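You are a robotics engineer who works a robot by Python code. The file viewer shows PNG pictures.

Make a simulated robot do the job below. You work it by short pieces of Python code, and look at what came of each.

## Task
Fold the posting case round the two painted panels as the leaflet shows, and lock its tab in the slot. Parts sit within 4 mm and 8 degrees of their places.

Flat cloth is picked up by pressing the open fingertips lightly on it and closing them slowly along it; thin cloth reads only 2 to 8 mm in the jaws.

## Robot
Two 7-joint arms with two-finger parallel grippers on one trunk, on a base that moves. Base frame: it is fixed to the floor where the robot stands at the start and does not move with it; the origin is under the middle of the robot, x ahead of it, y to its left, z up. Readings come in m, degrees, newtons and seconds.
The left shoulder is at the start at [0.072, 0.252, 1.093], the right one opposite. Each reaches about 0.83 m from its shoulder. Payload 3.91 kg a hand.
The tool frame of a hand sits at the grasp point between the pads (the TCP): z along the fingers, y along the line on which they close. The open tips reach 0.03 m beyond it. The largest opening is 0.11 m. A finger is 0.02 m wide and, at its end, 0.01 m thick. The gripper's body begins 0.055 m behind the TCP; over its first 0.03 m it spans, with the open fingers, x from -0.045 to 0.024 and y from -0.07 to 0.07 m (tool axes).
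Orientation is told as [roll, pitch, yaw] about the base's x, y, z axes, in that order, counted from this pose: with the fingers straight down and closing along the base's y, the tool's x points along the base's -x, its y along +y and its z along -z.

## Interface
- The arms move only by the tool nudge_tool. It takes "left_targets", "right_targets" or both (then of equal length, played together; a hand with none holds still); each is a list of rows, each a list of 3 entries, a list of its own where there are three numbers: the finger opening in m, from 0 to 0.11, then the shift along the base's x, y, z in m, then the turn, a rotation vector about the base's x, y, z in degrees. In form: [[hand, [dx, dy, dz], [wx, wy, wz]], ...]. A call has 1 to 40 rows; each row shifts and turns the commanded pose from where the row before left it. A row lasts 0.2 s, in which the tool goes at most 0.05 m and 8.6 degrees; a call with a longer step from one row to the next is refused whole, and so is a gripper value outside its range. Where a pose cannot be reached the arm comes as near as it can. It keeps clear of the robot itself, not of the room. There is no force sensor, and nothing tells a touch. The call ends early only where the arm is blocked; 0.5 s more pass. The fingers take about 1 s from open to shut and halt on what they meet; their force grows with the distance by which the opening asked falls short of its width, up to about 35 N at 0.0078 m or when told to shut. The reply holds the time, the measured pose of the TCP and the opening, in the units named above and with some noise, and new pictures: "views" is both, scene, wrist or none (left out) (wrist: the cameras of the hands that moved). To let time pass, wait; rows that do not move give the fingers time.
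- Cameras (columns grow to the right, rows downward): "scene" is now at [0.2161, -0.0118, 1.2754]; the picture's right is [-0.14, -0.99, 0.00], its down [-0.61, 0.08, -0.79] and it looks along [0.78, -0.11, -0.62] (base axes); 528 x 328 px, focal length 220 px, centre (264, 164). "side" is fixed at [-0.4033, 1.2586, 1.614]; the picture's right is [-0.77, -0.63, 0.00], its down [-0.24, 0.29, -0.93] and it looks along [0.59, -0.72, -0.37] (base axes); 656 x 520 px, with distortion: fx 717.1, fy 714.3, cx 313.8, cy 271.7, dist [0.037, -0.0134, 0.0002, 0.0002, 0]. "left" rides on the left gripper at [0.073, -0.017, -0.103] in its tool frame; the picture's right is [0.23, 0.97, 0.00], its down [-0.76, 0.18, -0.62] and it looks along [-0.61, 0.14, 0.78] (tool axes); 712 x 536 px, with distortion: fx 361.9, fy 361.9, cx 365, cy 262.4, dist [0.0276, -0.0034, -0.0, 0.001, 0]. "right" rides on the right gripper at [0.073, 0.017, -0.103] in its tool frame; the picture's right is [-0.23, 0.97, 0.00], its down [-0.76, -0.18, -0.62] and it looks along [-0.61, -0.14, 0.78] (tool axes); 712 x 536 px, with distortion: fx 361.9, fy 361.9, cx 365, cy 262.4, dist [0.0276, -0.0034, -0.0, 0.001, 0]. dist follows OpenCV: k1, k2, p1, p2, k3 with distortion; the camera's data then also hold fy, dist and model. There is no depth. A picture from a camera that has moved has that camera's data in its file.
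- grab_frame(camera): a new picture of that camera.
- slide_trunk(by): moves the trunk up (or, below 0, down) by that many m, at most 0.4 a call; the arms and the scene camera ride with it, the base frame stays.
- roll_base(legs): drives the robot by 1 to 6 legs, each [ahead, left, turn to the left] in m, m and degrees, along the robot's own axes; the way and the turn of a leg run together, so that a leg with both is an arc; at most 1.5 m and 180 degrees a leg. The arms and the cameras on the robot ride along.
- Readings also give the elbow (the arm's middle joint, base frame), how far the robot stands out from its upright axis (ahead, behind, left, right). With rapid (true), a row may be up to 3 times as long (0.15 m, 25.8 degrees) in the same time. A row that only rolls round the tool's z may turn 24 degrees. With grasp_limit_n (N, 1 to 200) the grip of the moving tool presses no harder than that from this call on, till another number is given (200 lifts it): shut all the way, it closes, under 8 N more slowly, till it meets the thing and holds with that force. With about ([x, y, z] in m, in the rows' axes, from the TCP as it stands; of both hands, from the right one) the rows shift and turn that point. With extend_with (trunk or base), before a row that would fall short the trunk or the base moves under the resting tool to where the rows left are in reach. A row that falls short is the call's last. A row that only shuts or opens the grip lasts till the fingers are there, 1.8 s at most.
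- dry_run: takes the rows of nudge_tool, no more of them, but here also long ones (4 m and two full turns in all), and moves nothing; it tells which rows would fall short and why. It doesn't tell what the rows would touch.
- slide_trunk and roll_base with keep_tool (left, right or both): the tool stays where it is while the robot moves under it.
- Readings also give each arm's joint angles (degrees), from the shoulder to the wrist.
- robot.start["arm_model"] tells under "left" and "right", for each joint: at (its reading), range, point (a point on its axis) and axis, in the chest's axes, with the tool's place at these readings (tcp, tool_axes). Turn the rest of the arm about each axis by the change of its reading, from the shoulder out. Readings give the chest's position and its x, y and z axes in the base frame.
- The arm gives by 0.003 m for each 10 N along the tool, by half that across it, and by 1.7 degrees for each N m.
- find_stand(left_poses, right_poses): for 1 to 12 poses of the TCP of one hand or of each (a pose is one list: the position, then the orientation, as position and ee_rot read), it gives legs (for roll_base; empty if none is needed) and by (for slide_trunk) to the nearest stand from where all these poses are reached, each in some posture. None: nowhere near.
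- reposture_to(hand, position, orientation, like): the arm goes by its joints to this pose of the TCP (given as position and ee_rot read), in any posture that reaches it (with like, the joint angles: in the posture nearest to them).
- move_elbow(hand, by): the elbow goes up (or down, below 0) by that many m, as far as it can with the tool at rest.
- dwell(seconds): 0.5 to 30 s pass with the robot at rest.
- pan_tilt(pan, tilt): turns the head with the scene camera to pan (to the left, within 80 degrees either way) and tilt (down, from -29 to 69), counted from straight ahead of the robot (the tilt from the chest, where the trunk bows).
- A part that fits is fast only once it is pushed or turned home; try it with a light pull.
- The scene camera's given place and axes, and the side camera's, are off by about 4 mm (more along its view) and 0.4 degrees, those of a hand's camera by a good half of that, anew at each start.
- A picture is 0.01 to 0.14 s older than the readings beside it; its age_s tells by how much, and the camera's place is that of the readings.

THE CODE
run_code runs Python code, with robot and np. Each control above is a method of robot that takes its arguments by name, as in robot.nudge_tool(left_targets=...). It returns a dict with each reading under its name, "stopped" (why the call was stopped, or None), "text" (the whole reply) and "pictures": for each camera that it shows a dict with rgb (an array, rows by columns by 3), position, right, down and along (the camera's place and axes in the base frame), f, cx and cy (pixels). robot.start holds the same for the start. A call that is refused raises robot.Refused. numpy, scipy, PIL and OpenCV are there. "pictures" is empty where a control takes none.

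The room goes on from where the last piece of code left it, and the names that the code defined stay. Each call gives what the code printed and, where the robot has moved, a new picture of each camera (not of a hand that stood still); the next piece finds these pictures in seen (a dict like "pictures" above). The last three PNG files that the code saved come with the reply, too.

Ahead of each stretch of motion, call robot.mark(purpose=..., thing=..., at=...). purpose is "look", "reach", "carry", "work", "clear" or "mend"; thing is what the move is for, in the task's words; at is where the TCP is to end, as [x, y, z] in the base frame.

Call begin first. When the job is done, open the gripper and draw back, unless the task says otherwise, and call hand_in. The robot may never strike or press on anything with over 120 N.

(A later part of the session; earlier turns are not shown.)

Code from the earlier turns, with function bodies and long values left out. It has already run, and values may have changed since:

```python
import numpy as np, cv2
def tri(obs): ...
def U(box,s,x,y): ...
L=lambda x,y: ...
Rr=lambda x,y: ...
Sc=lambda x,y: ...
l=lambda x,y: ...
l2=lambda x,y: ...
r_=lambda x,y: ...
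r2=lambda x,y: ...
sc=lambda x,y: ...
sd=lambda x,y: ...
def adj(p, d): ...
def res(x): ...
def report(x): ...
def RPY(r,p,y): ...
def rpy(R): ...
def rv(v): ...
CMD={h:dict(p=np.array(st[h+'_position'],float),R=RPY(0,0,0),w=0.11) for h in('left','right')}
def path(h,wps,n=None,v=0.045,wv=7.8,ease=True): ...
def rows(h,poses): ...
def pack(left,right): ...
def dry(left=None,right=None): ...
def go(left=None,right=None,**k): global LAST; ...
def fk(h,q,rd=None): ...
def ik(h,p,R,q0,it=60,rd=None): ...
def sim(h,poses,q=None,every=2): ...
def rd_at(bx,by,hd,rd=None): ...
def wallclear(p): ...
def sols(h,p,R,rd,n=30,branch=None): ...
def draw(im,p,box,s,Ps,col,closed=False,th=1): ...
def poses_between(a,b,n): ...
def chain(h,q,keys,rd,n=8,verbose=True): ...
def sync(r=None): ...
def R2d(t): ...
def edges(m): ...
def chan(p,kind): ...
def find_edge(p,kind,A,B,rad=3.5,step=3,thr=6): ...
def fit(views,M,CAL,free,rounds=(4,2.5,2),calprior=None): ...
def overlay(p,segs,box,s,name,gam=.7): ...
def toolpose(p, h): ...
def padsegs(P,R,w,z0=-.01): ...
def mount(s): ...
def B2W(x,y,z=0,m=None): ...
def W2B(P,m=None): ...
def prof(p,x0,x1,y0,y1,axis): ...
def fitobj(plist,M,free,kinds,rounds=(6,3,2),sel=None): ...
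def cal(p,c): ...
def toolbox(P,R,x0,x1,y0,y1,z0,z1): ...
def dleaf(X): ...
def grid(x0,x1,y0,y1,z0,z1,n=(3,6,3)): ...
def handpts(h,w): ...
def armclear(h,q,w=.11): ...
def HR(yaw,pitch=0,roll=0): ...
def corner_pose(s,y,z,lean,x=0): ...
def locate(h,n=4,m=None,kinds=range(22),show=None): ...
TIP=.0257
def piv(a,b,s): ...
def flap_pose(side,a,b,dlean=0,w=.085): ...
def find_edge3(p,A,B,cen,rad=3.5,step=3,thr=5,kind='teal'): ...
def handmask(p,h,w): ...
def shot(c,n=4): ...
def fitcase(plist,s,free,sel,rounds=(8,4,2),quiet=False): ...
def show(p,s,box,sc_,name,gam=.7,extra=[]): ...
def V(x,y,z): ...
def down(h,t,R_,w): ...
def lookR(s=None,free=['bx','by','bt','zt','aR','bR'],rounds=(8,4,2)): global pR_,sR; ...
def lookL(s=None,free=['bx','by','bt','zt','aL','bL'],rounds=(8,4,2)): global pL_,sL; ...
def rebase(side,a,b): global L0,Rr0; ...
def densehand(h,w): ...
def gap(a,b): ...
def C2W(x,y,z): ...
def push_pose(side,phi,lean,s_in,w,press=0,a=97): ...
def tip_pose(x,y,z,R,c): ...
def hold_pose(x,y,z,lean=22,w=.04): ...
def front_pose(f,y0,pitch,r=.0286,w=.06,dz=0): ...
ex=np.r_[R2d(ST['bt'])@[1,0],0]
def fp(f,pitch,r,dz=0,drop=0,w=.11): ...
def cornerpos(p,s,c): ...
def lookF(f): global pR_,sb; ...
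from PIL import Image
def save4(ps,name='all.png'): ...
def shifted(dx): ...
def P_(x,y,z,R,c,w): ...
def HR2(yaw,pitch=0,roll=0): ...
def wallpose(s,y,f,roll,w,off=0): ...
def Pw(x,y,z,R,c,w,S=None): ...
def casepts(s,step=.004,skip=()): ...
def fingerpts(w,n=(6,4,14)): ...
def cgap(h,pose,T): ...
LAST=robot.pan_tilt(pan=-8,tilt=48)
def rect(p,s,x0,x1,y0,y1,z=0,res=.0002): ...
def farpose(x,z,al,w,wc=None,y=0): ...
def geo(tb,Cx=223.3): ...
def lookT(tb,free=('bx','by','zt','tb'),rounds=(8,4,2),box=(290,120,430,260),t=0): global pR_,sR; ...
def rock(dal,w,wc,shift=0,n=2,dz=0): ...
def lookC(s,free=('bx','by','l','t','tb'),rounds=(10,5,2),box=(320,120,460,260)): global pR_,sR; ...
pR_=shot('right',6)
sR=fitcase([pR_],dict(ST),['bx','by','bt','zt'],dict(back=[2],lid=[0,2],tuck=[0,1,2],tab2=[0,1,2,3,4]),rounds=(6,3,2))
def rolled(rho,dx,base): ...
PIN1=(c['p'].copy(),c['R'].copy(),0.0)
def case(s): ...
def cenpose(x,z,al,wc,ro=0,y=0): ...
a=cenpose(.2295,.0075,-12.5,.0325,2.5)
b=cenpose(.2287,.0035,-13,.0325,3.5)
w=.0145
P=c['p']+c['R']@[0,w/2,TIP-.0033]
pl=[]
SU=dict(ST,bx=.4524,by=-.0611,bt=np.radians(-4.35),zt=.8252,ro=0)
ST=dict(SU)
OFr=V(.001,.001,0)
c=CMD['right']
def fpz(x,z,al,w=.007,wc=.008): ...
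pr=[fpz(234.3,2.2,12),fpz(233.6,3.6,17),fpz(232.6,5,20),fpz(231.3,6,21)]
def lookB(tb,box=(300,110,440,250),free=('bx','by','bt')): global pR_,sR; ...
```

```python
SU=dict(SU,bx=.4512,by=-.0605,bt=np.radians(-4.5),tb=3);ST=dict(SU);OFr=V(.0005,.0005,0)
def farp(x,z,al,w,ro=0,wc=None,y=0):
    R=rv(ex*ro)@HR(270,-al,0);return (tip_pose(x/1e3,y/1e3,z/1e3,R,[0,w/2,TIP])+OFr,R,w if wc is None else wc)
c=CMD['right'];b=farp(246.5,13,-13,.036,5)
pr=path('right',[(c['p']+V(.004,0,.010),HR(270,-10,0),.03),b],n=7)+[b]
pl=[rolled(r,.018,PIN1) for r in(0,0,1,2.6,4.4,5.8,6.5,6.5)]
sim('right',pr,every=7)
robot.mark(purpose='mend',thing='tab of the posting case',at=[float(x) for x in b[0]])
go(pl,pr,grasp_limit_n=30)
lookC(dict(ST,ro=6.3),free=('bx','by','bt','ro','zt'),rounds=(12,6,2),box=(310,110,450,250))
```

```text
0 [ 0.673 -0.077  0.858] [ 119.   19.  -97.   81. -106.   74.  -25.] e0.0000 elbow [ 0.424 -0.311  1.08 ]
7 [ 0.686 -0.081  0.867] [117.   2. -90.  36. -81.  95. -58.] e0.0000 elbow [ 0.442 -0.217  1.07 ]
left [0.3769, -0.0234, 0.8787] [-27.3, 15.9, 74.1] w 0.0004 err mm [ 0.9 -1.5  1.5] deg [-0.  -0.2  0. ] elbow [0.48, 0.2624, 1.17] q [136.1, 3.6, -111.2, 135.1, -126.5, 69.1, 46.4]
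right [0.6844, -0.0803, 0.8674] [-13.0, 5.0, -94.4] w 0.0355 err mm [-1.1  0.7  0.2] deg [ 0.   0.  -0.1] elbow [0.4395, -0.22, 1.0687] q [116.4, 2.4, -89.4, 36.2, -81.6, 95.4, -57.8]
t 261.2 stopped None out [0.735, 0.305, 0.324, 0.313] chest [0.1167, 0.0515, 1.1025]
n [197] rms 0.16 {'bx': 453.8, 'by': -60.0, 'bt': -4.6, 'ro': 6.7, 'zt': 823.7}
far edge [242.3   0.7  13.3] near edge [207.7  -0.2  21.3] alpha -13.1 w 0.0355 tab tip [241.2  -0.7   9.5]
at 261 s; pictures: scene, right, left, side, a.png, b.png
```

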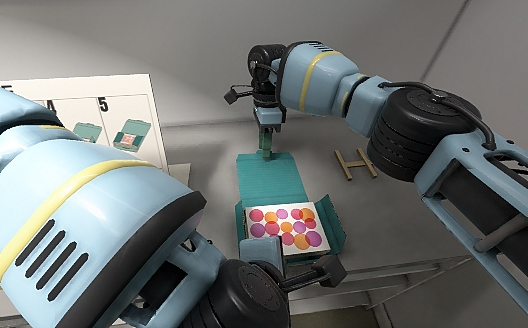

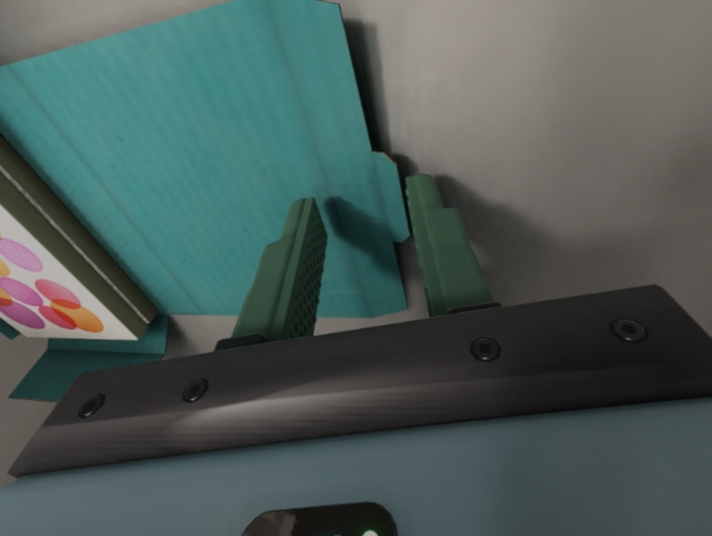

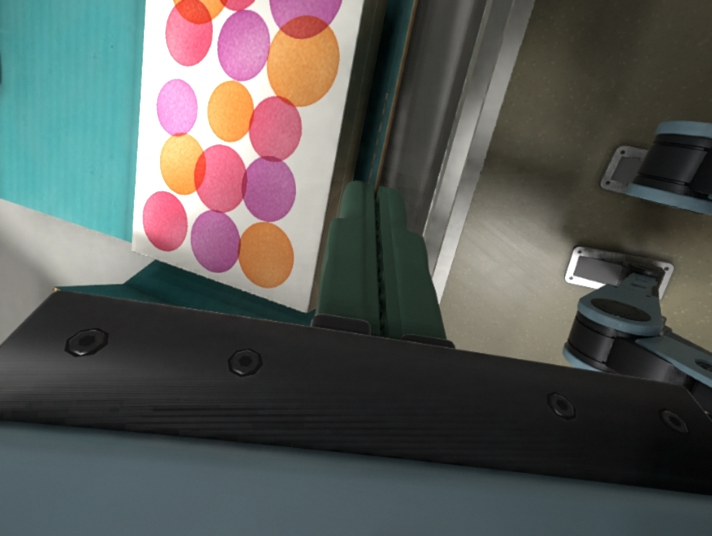

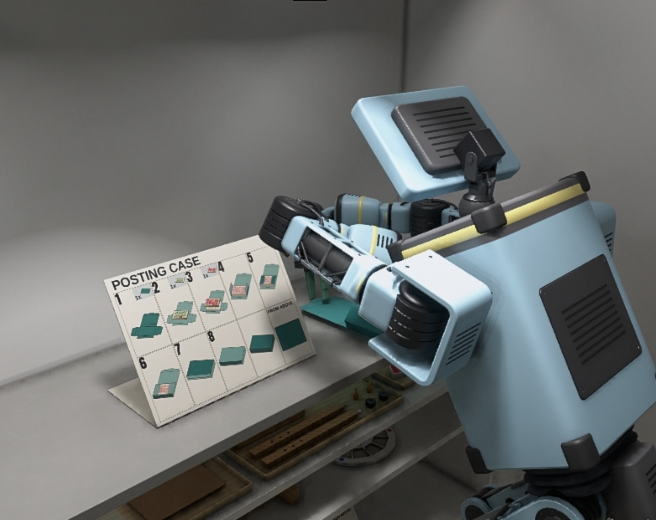

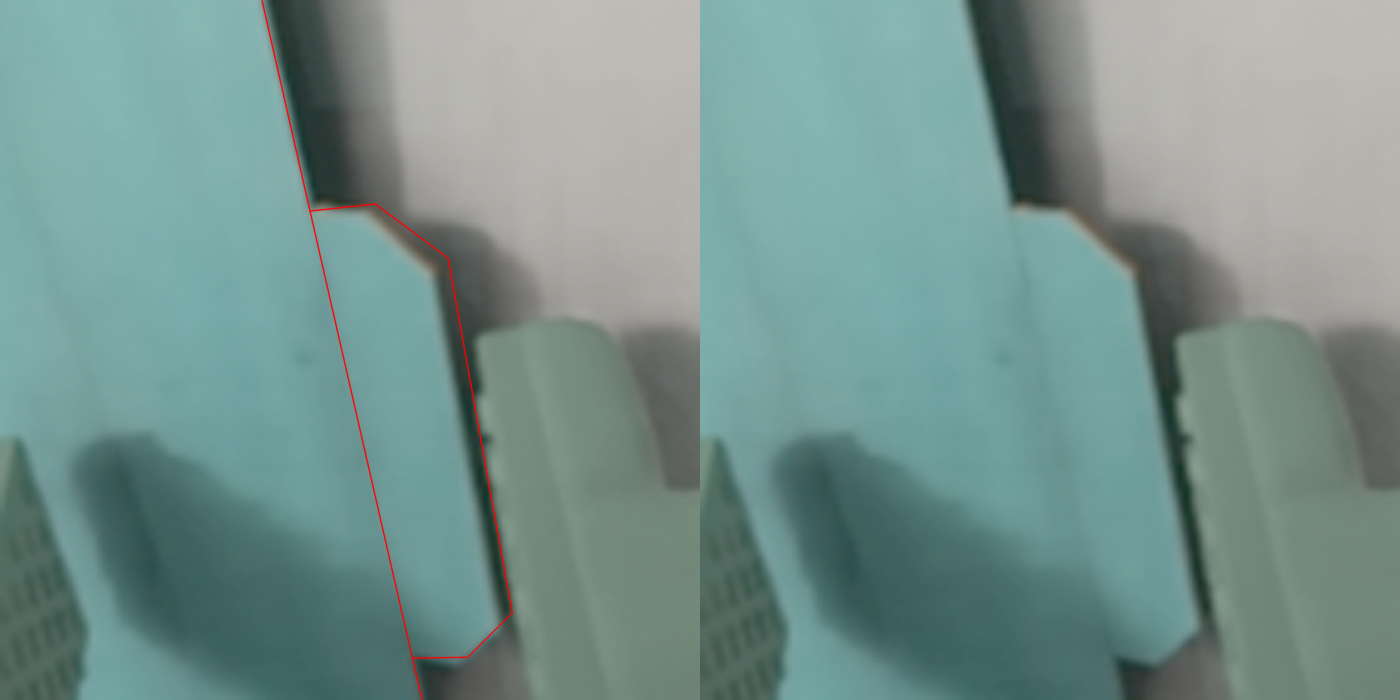

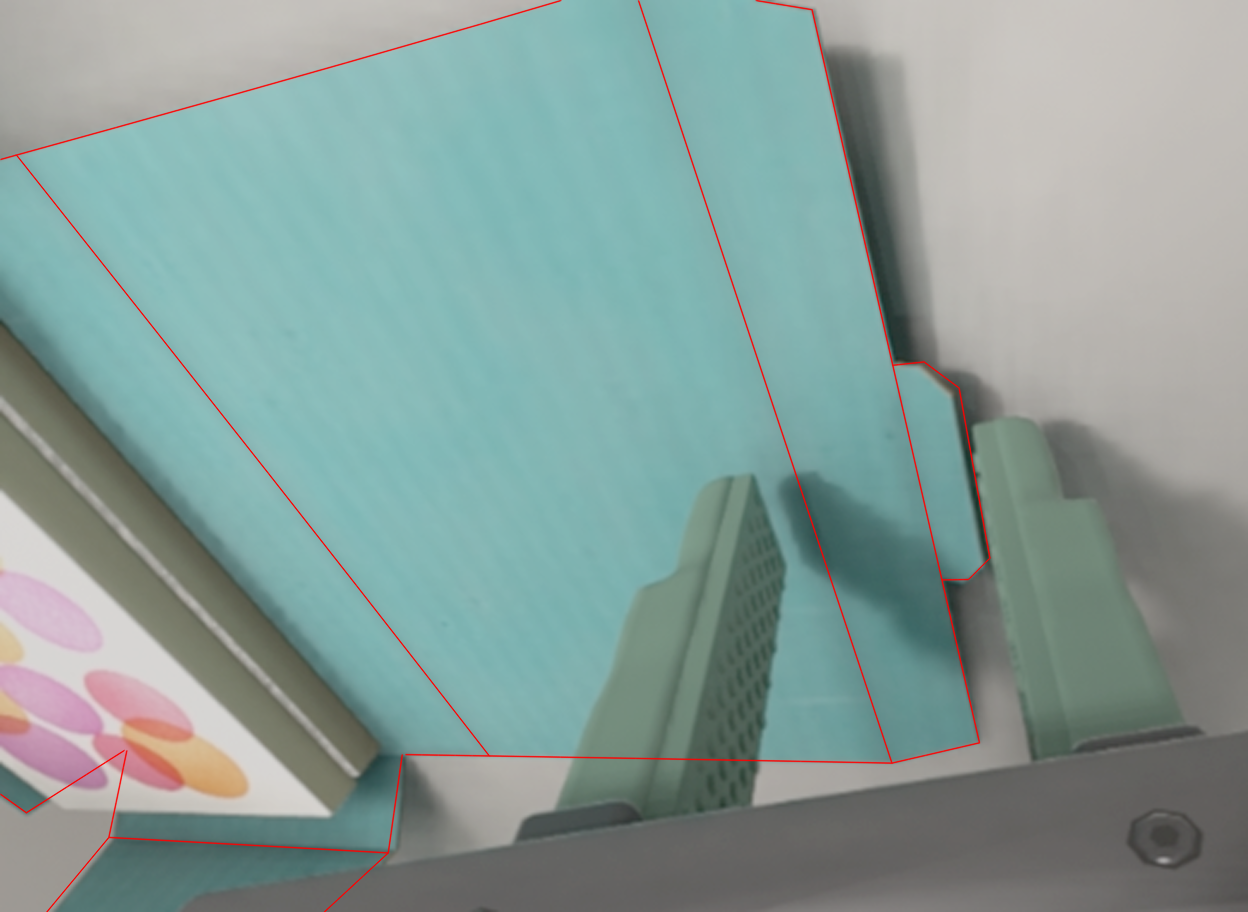

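```python
for tb0 in (12,20,28):
    s_=fitcase([pR_],dict(sR,tb=tb0),['tb'],dict(tab2=[1,2,3]),rounds=(3,2,1.5))
box=(350,135,430,255)
ims=[]
for tb in (10,20,30):
    overlay(pR_,[case(dict(sR,tb=tb))['tab2']],box,6,'a.png',.5);ims.append(np.array(Image.open('a.png')))
Image.fromarray(np.hstack(ims)).save('a.png')
```

```text
n [33] rms 0.22 {'tb': 22.9}
n [33] rms 0.22 {'tb': 22.9}
n [33] rms 0.22 {'tb': 22.9}
at 261 s; pictures: a.png
```

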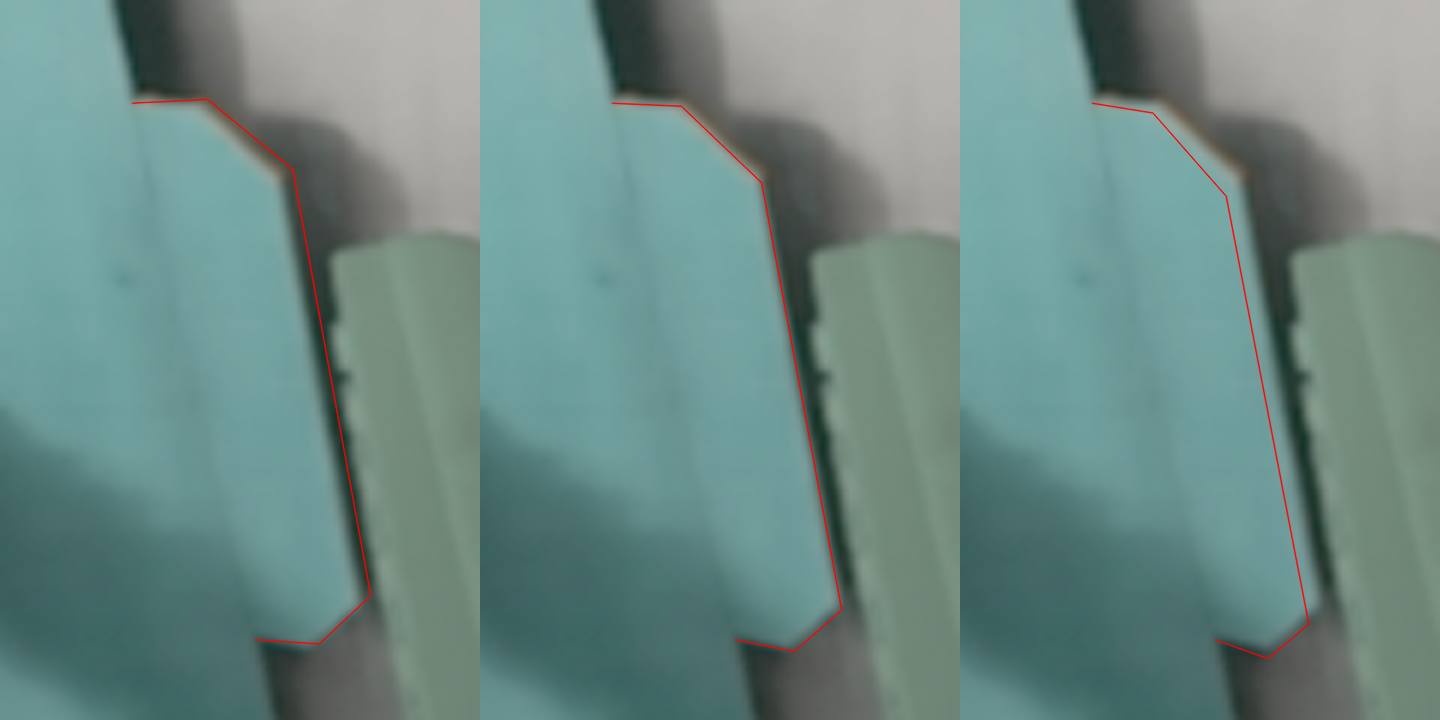

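```python
ST=dict(sR,tb=21,ro=0);SU=dict(ST);OFr=CMD['right']['p']-pR_['tcp'][0];print(OFr*1000)
def padp(x,z,al,w,ro=0,d=7,wc=None):
    R=rv(ex*ro)@HR(270,-al,0);return (tip_pose(x/1e3,0,z/1e3,R,[0,w/2,TIP-d/1e3])+OFr,R,w if wc is None else wc)
W_=.036
pr=[padp(245.5,17,-12,W_,5),padp(245,12,-11,W_,5),padp(242,11.5,-11,W_,5),padp(238.9,11.5,-11,W_,5)]
robot.mark(purpose='mend',thing='tab of the posting case',at=[float(x) for x in pr[-1][0]])
go(None,pr)
pr=[padp(238,11.8,-10,W_,4),padp(236.7,12.3,-9,W_,2.5),padp(235.5,13.6,-8,W_,1),padp(233.6,17.2,-6,W_),padp(231.2,20.6,-4,W_),padp(229.5,22.4,-3,W_)]
pl=[rolled(r,.018,PIN1) for r in(5.2,3.2,1.2,0,0,0)]
robot.mark(purpose='work',thing='tuck flap and tab of the posting case',at=[float(x) for x in pr[-1][0]])
go(pl,pr)
lookC(dict(ST,t=35,tb=28,bx=ST['bx']-.001),free=('bx','by','l','t','tb'),rounds=(14,6,2),box=(310,110,450,250))
```

```text
[ 1.8139 -0.4575  1.2515]
right [0.6795, -0.08, 0.8592] [-11.1, 4.5, -94.1] w 0.0356 err mm [-0.   0.6  1.1] deg [-0.5  0.2  0.2] elbow [0.44, -0.2336, 1.0641] q [115.7, 5.4, -89.8, 43.1, -82.7, 92.7, -54.3]
t 262.3 stopped None out [0.724, 0.305, 0.324, 0.321] chest [0.1166, 0.0513, 1.1025]
left [0.3764, -0.0203, 0.8651] [-28.0, 22.4, 73.9] w 0.0004 err mm [-0.1 -3.7  0.7] deg [0.  0.5 0. ] elbow [0.488, 0.2846, 1.1488] q [132.6, 7.2, -114.1, 138.0, -137.3, 67.4, 51.1]
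right [0.6667, -0.0778, 0.8672] [-3.1, -0.2, -94.3] w 0.0356 err mm [-0.7 -0.1  0.2] deg [-0.2  0.1  0. ] elbow [0.4343, -0.2693, 1.0751] q [118.2, 11.1, -92.5, 60.6, -88.4, 88.6, -41.8]
t 264.0 stopped None out [0.68, 0.305, 0.347, 0.356] chest [0.1161, 0.0513, 1.1005]
n [182] rms 0.29 {'bx': 461.6, 'by': -61.9, 'l': 6.4, 't': 41.5, 'tb': 41.9}
far edge [223.5   0.2  15.9] near edge [187.9   0.1  17.8] alpha -3.1 w 0.0356 tab tip [222.8   0.   40.3]
at 264 s; pictures: scene, right, left, side, a.png, b.png
```

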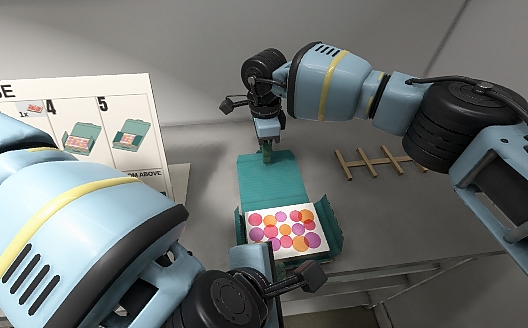

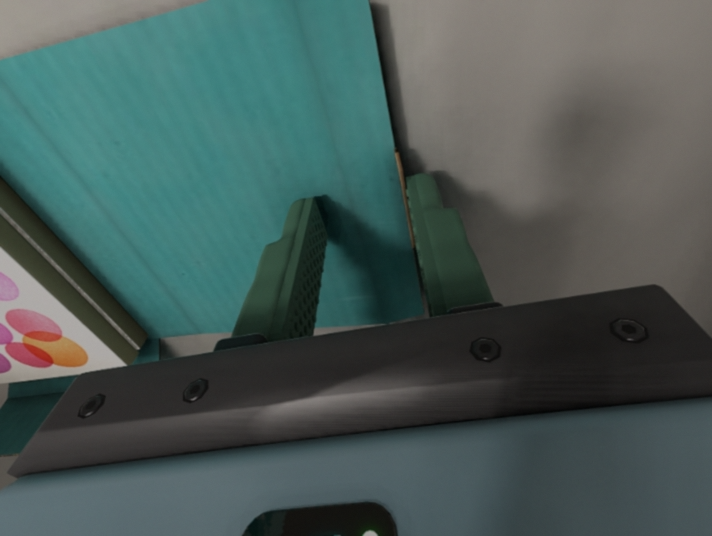

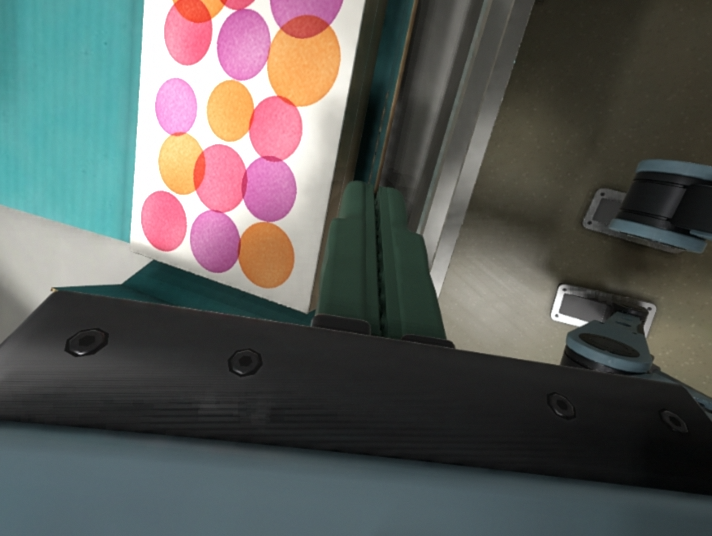

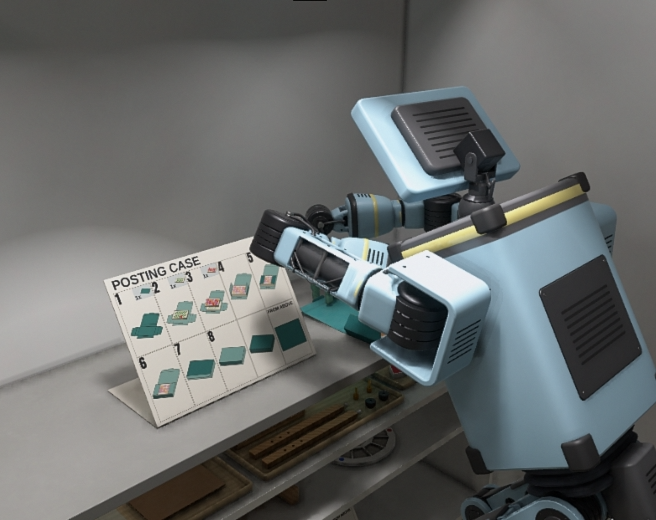

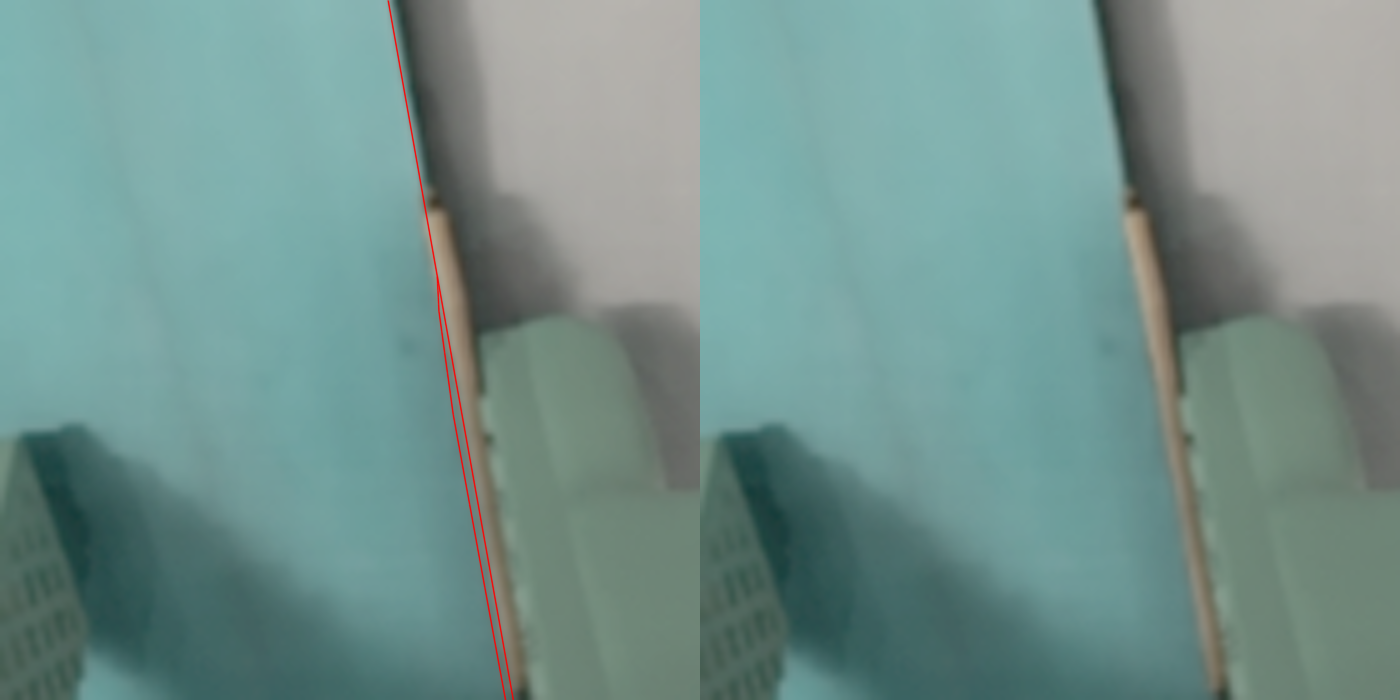

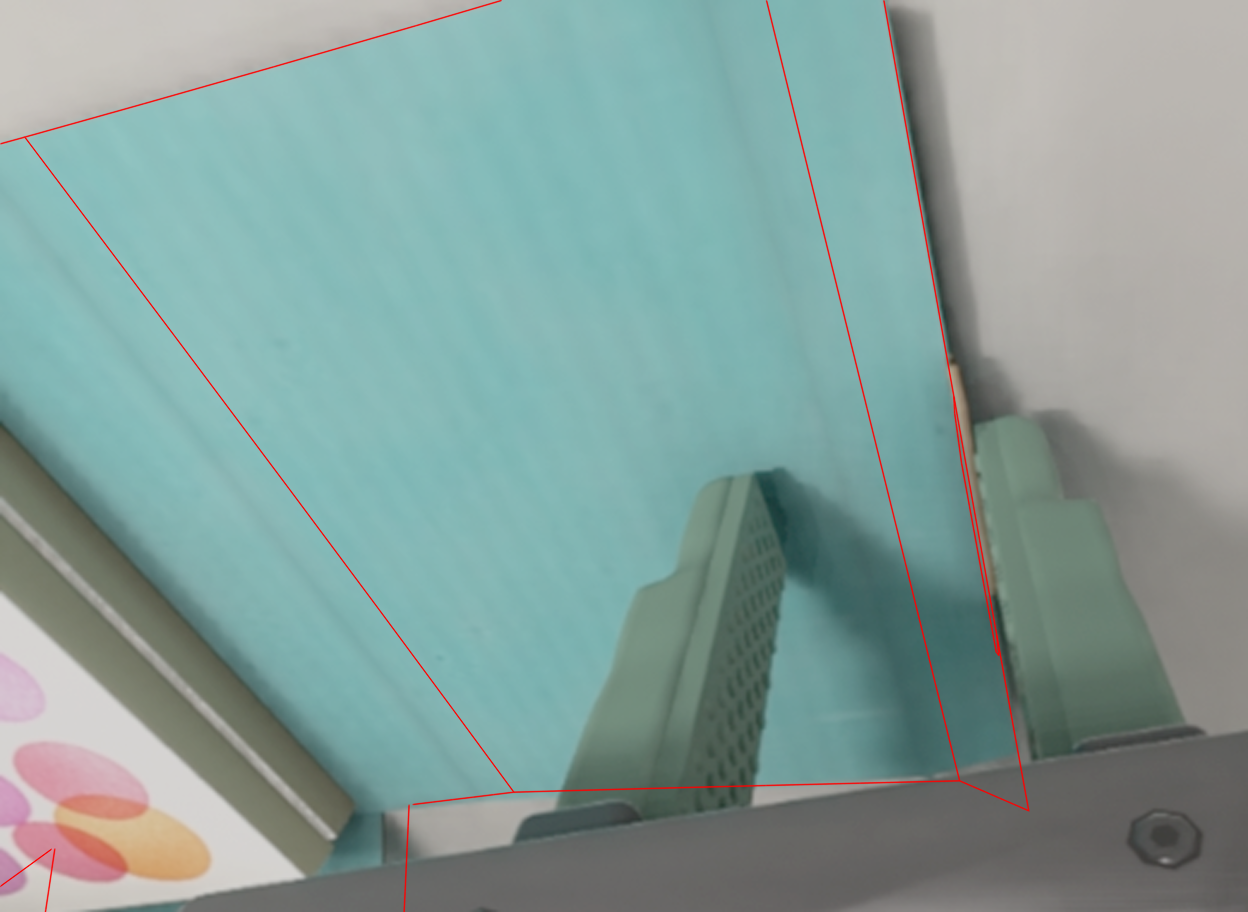

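```python
for l0,t0 in ((3,5),(5,10),(2,20),(6,0)):
    s_=fitcase([pR_],dict(ST,bx=.4525,by=-.0605,zt=.8246,l=l0,t=t0,tb=70),['by','bt','l','t'],dict(back=[2],lid=[0,2],tuck=[1,2]),rounds=(10,5,2))
    print((W2B(case(s_)['tuck'][1:3].mean(0),s_)*1000).round(1),cornerpos(pR_,s_,[0,.0178,TIP]))
s_=fitcase([pR_],s_,['bx','by','bt','k','l','t'],dict(back=[2],lid=[0,2],tuck=[1,2]),rounds=(4,2));print((W2B(case(s_)['tuck'][1:3].mean(0),s_)*1000).round(1),cornerpos(pR_,s_,[0,.0178,TIP]))
show(pR_,s_,(0,0,520,380),2.6,'b.png',.5)
box=(375,135,445,270);ims=[]
for d in (75,82,89):
    overlay(pR_,[case(dict(s_,tb=d-s_['k']-s_['l']-s_['t']))['tab2']],box,6,'a.png',.5);ims.append(np.array(Image.open('a.png')))
Image.fromarray(np.hstack(ims)).save('a.png')
```

```text
n [191] rms 0.29 {'by': -61.0, 'bt': -4.7, 'l': 4.3, 't': -7.3}
[230.6  -0.    7.7] [232.6   0.3  14.9]
n [193] rms 0.29 {'by': -61.0, 'bt': -4.7, 'l': 4.3, 't': -7.2}
[230.6   0.    7.8] [232.6   0.3  14.9]
n [191] rms 0.30 {'by': -61.0, 'bt': -4.7, 'l': 4.3, 't': -7.1}
[230.6   0.    7.8] [232.6   0.3  14.9]
n [191] rms 0.29 {'by': -61.0, 'bt': -4.7, 'l': 4.3, 't': -7.4}
[230.6   0.    7.7] [232.6   0.3  14.9]
n [189] rms 0.20 {'bx': 452.7, 'by': -61.0, 'bt': -4.7, 'k': 1.7, 'l': 2.8, 't': -7.5}
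[230.6   0.    9.1] [232.4   0.3  14.9]
at 264 s; pictures: b.png, a.png
```

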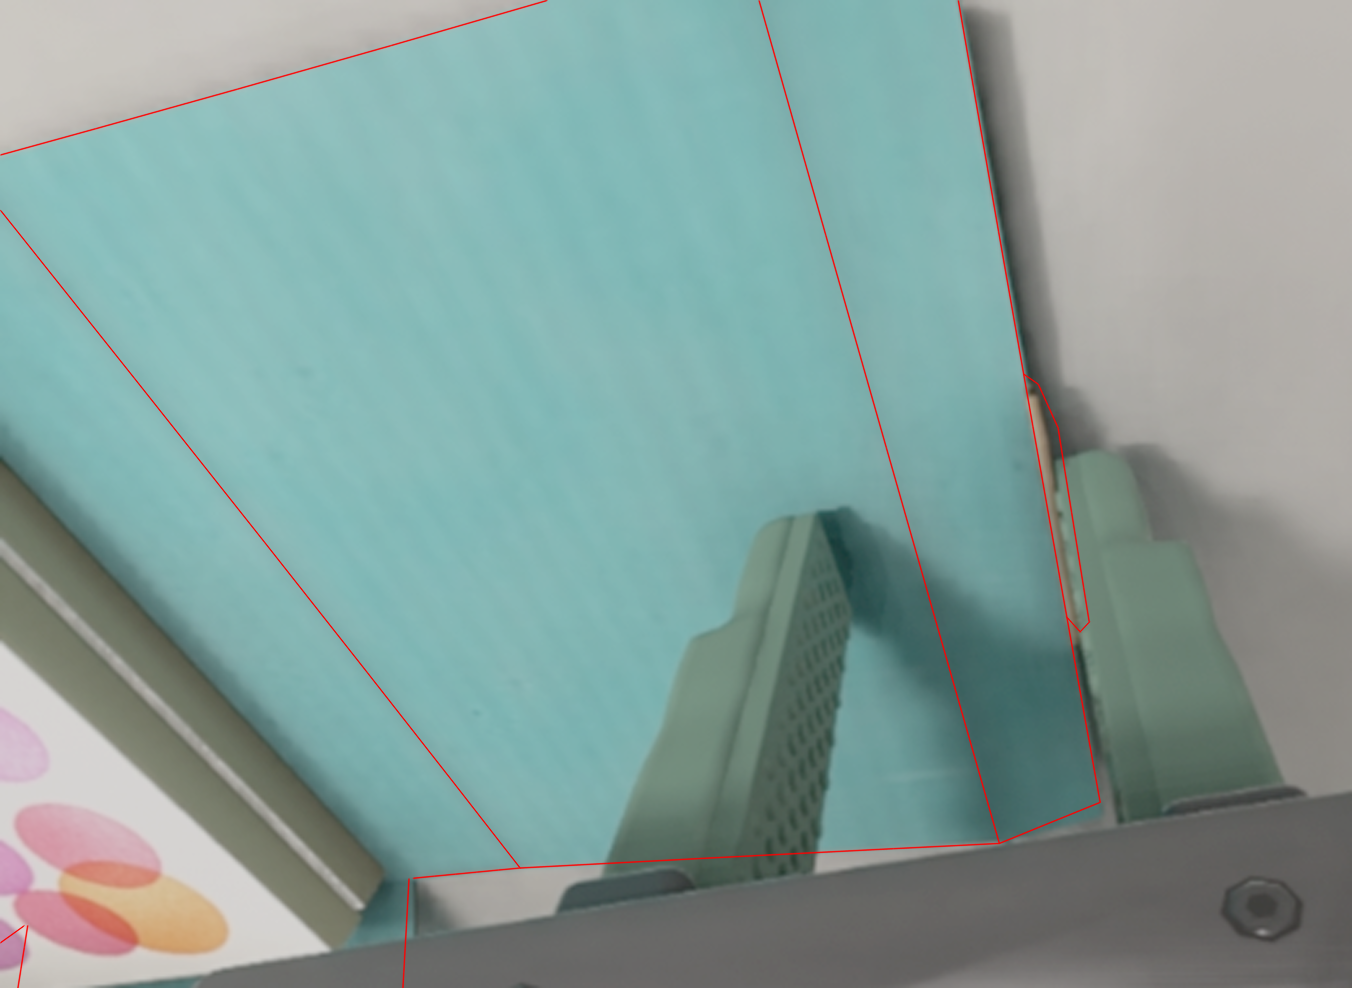

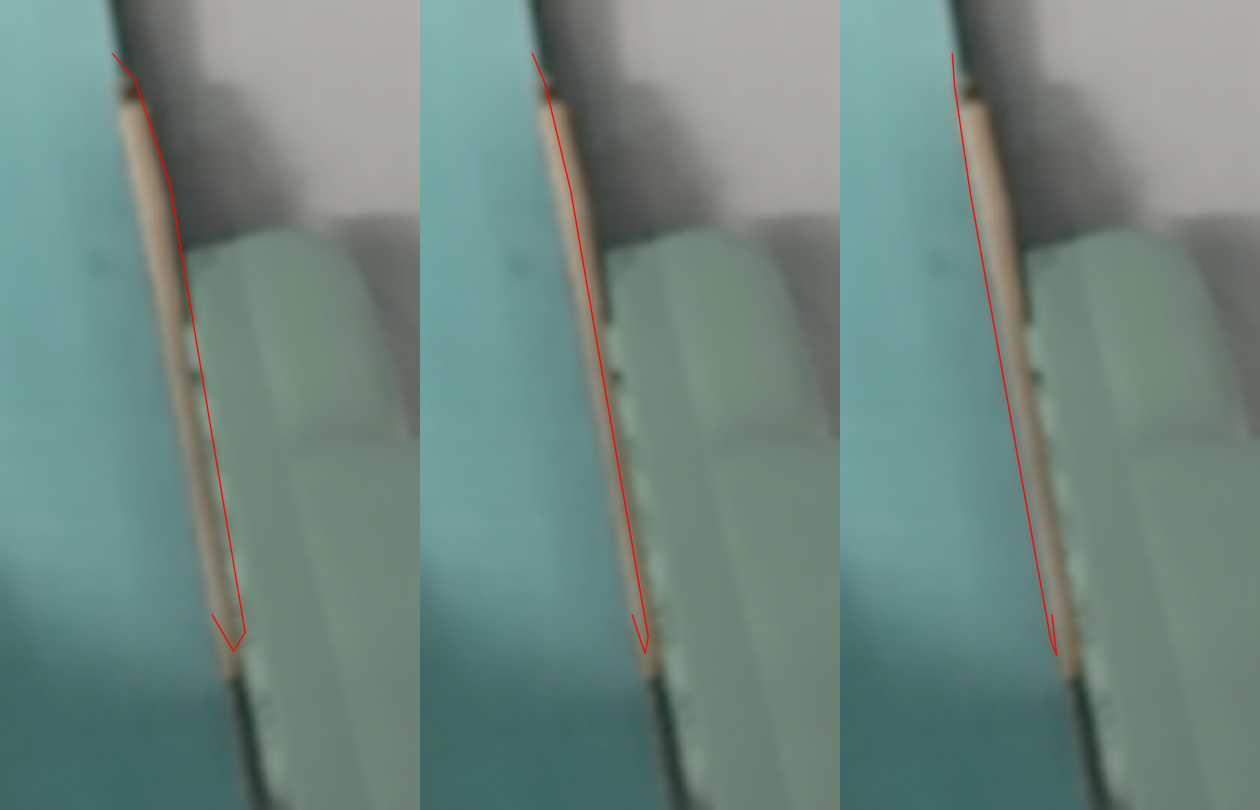

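```python
SU=dict(ST,bx=.4535,by=-.0608,bt=np.radians(-4.65),zt=.8246,k=0,l=0,t=0,tb=46);ST=dict(SU);OFr=V(.0015,0,.0005)
c=CMD['right'];print('commanded far edge',W2B(c['p']-OFr+c['R']@[0,.018,TIP],SU)*1000)
pr=[farp(230.3,10.5,-1,.036),farp(231.5,5.5,1,.036),farp(236,3.2,2,.036),farp(245,2.8,2,.036),farp(252.5,2.8,2,.036),farp(254.5,2.8,2,.036)]
p,R,w=pr[-1];pr.append((p,R,.009))
robot.mark(purpose='work',thing='tab of the posting case',at=[float(x) for x in p])
go(None,pr)
def lookB(tb,box=(300,110,440,250),free=('bx','by','bt','zt'),t=0):
    global pR_,sR
    pR_=shot('right',6);sR=fitcase([pR_],dict(SU,t=t),list(free),dict(back=[2],lid=[0,2],tuck=[0,1,2]),rounds=(8,4,2))
    w=LAST['right_width']
    print('far edge',cornerpos(pR_,sR,[0,w/2,TIP]),'near edge',cornerpos(pR_,sR,[0,-w/2,TIP]),'alpha',round(float(np.degrees(np.arcsin(pR_['tcp'][1][:,2]@ex))),1),'w',w)
    box=(box[0]+20,box[1]+20,box[2]-30,box[3]-20);ims=[cv2.resize((255*(pR_['rgb'][box[1]:box[3],box[0]:box[2]]/255.)**.5).astype(np.uint8),None,fx=5,fy=5,interpolation=cv2.INTER_CUBIC)]
    for a in tb:
        overlay(pR_,[case(sR)['tuck'],case(dict(sR,tb=a))['tab2'][:4]],box,5,'a.png',.5);ims.append(np.array(Image.open('a.png')))
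    Image.fromarray(np.hstack(ims)).save('a.png')
lookB([40,50,60])
```

```text
commanded far edge [229.7147   0.5817  15.2512]
right [0.6886, -0.0799, 0.8543] [1.8, -0.2, -94.4] w 0.0087 err mm [-1.2  0.2  1.3] deg [-0.2  0.2 -0.1] elbow [0.4359, -0.2601, 1.0709] q [117.3, 9.9, -93.4, 57.7, -92.1, 84.0, -43.2]
t 266.5 stopped None out [0.693, 0.305, 0.346, 0.35] chest [0.1161, 0.0511, 1.1005]
n [111] rms 0.08 {'bx': 453.1, 'by': -61.6, 'bt': -4.5, 'zt': 827.3}
far edge [242.5   0.    1.3] near edge [233.8  -0.    1. ] alpha 1.8 w 0.0087
at 267 s; pictures: scene, right, side, a.png
```

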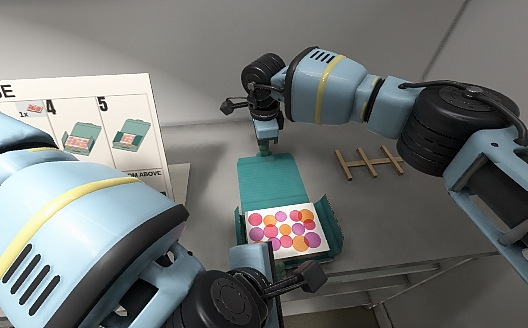

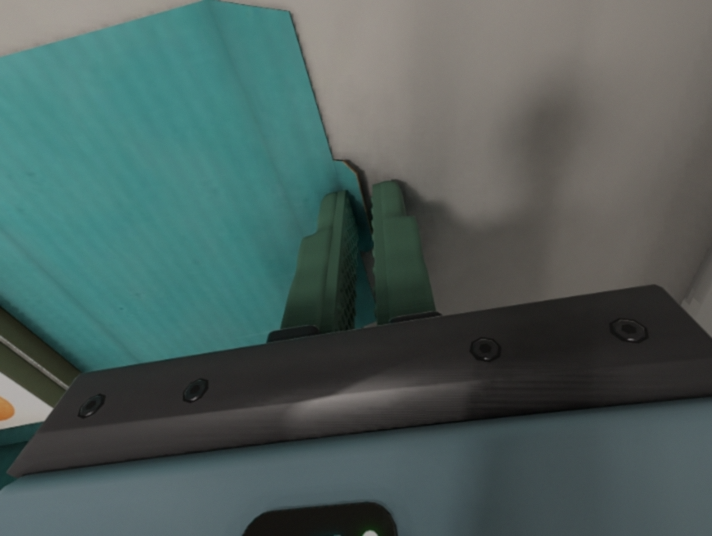

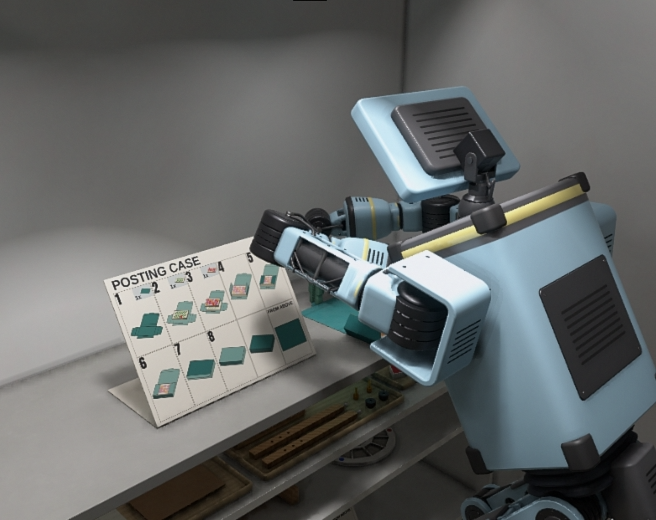

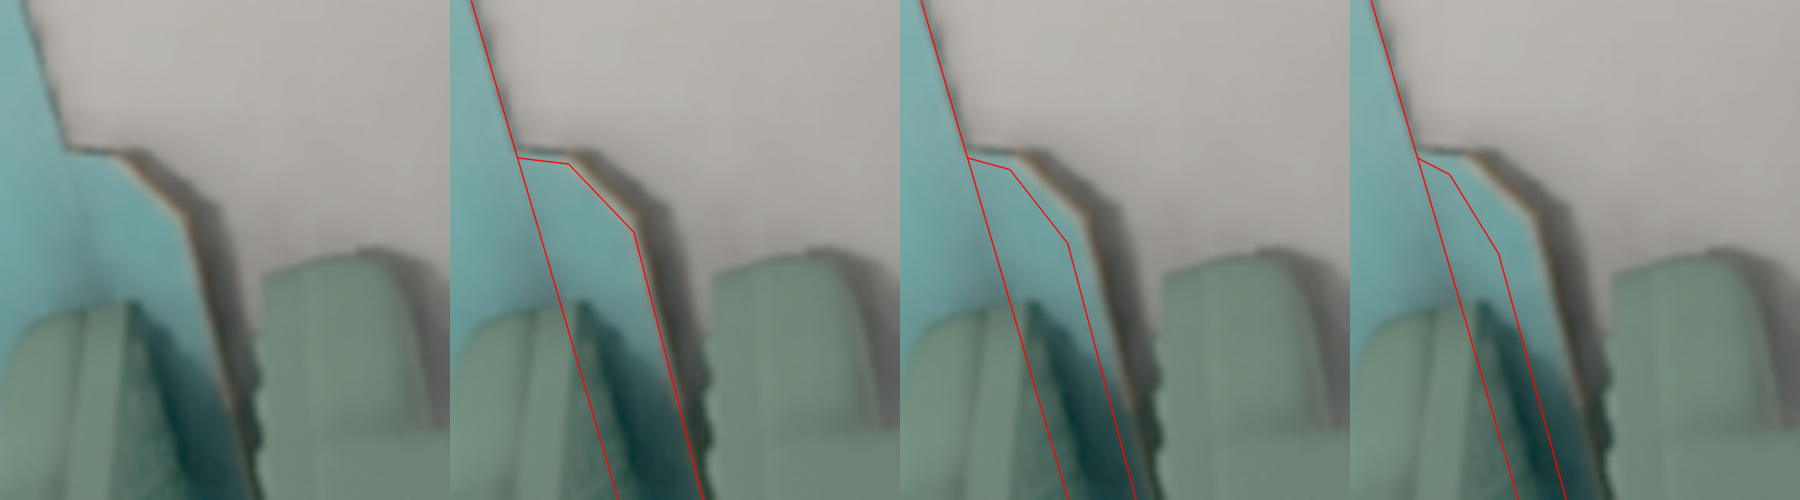

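```python
OFr=V(.0015,0,0.0)
def fq(x,z,al): return farp(x,z,al,.0087,wc=.009)
pr=[fq(239,1.5,4.5),fq(237,2.6,9),fq(235,4,14),fq(232.4,5,19),fq(229.3,5.2,20)]
go(None,pr)
lookB([90,105,120],free=('bx','by','bt'))
```

```text
right [0.6693, -0.078, 0.856] [20.1, -0.1, -94.6] w 0.0088 err mm [-1.4  0.5  3.5] deg [-0.1 -0.1 -0.3] elbow [0.4177, -0.315, 1.0824] q [118.6, 19.6, -98.5, 83.7, -109.2, 72.5, -22.5]
t 267.9 stopped None out [0.653, 0.304, 0.346, 0.405] chest [0.1143, 0.0528, 1.1046]
n [71] rms 0.11 {'bx': 452.0, 'by': -61.8, 'bt': -4.6}
far edge [231.   -0.2   6.2] near edge [222.7  -0.2   3.2] alpha 20.1 w 0.0088
at 268 s; pictures: scene, right, side, a.png
```

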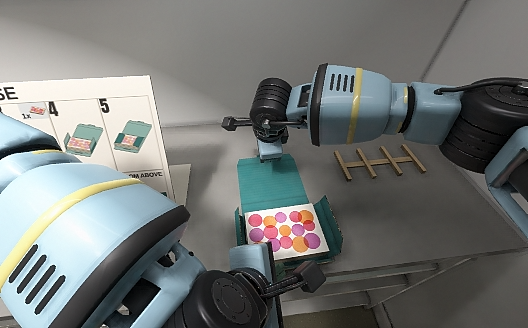

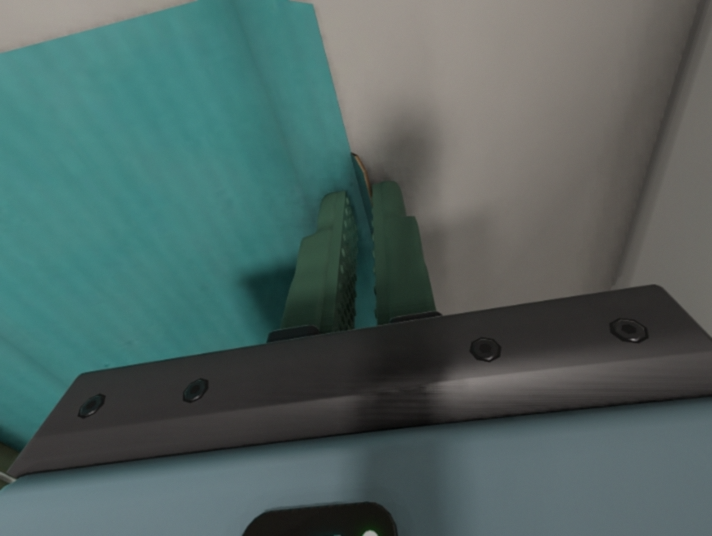

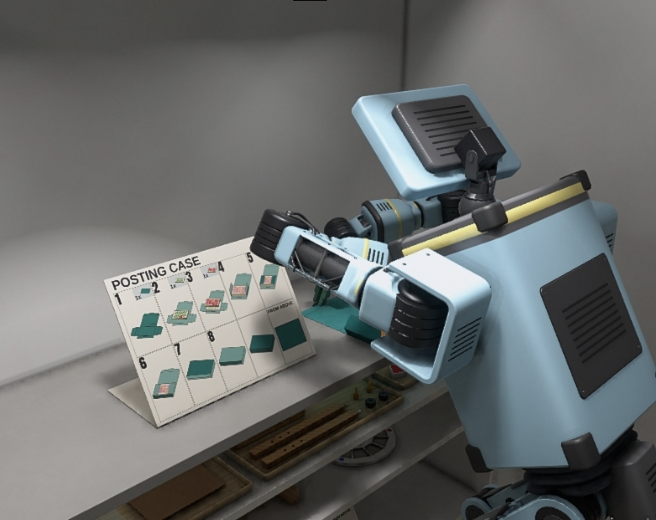

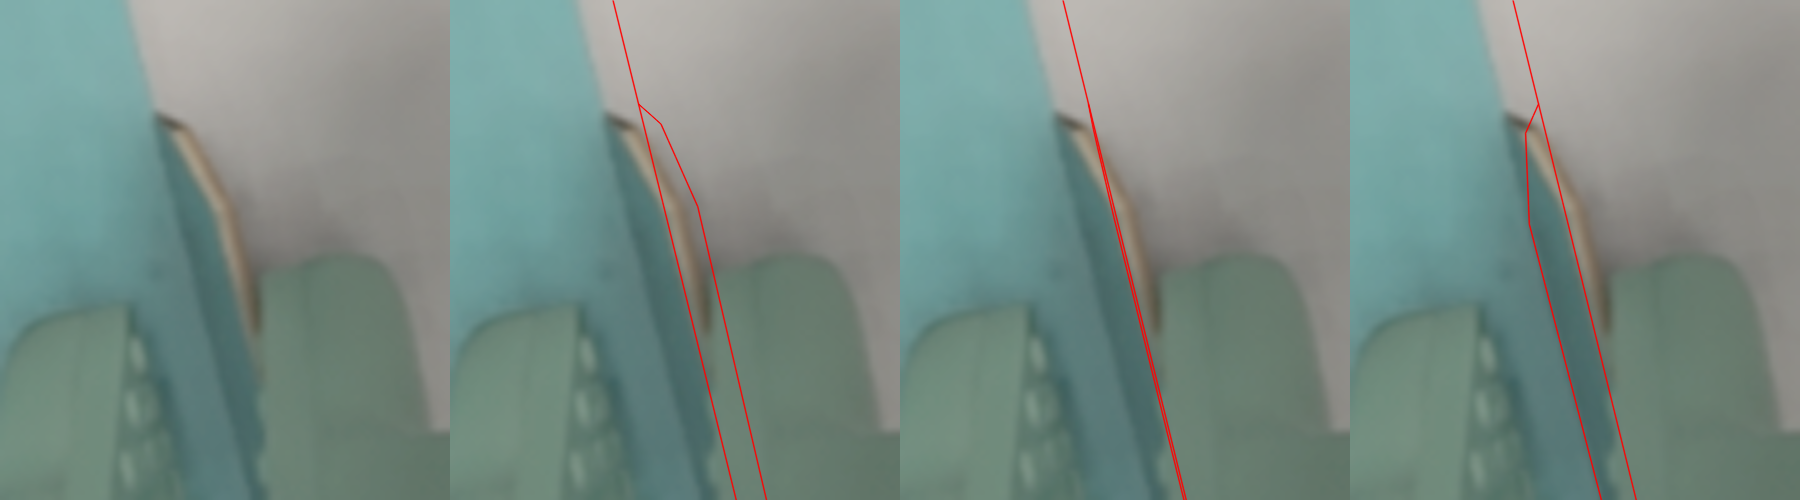

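```python
def lookB(tb,box=(300,110,440,250),free=('bx','by','bt'),t=0,bx=.449,zt=.8252):
    global pR_,sR
    pR_=shot('right',6);sR=fitcase([pR_],dict(SU,t=t,bx=bx,zt=zt),list(free),dict(back=[2],lid=[0,2],tuck=[0,1,2]),rounds=(8,4,2))
    w=LAST['right_width']
    print('far edge',cornerpos(pR_,sR,[0,w/2,TIP]),'near edge',cornerpos(pR_,sR,[0,-w/2,TIP]),'alpha',round(float(np.degrees(np.arcsin(pR_['tcp'][1][:,2]@ex))),1),'w',w)
    box=(box[0]+20,box[1]+20,box[2]-30,box[3]-20);ims=[cv2.resize((255*(pR_['rgb'][box[1]:box[3],box[0]:box[2]]/255.)**.5).astype(np.uint8),None,fx=5,fy=5,interpolation=cv2.INTER_CUBIC)]
    for a in tb:
        overlay(pR_,[case(sR)['tuck'],case(dict(sR,tb=a))['tab2'][:4]],box,5,'a.png',.5);ims.append(np.array(Image.open('a.png')))
    Image.fromarray(np.hstack(ims)).save('a.png')
lookB([80,88,96])
pL_=shot('left');sL=fitcase([pL_],dict(SU,bx=.451),['bx','by','zt','f'],dict(front=[0,1,2],wallR=[0,1,2],back=[2],lid=[2]),rounds=(8,4,2));show(pL_,sL,(0,0,500,380),2.4,'b.png',.6)
print(LAST['left_position'],LAST['left_ee_rot'],CMD['left']['p'])
```

```text
n [102] rms 0.06 {'bx': 449.1, 'by': -61.6, 'bt': -4.6}
far edge [233.9  -0.1   5.6] near edge [225.6  -0.2   2.6] alpha 20.1 w 0.0088
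n [56] rms 0.08 {'bx': 451.2, 'by': -60.8, 'zt': 824.7, 'f': 63.9}
[0.3759, -0.0204, 0.8651] [-28.1, 22.4, 73.9] [ 0.3765 -0.0166  0.8644]
at 268 s; pictures: a.png, b.png
```

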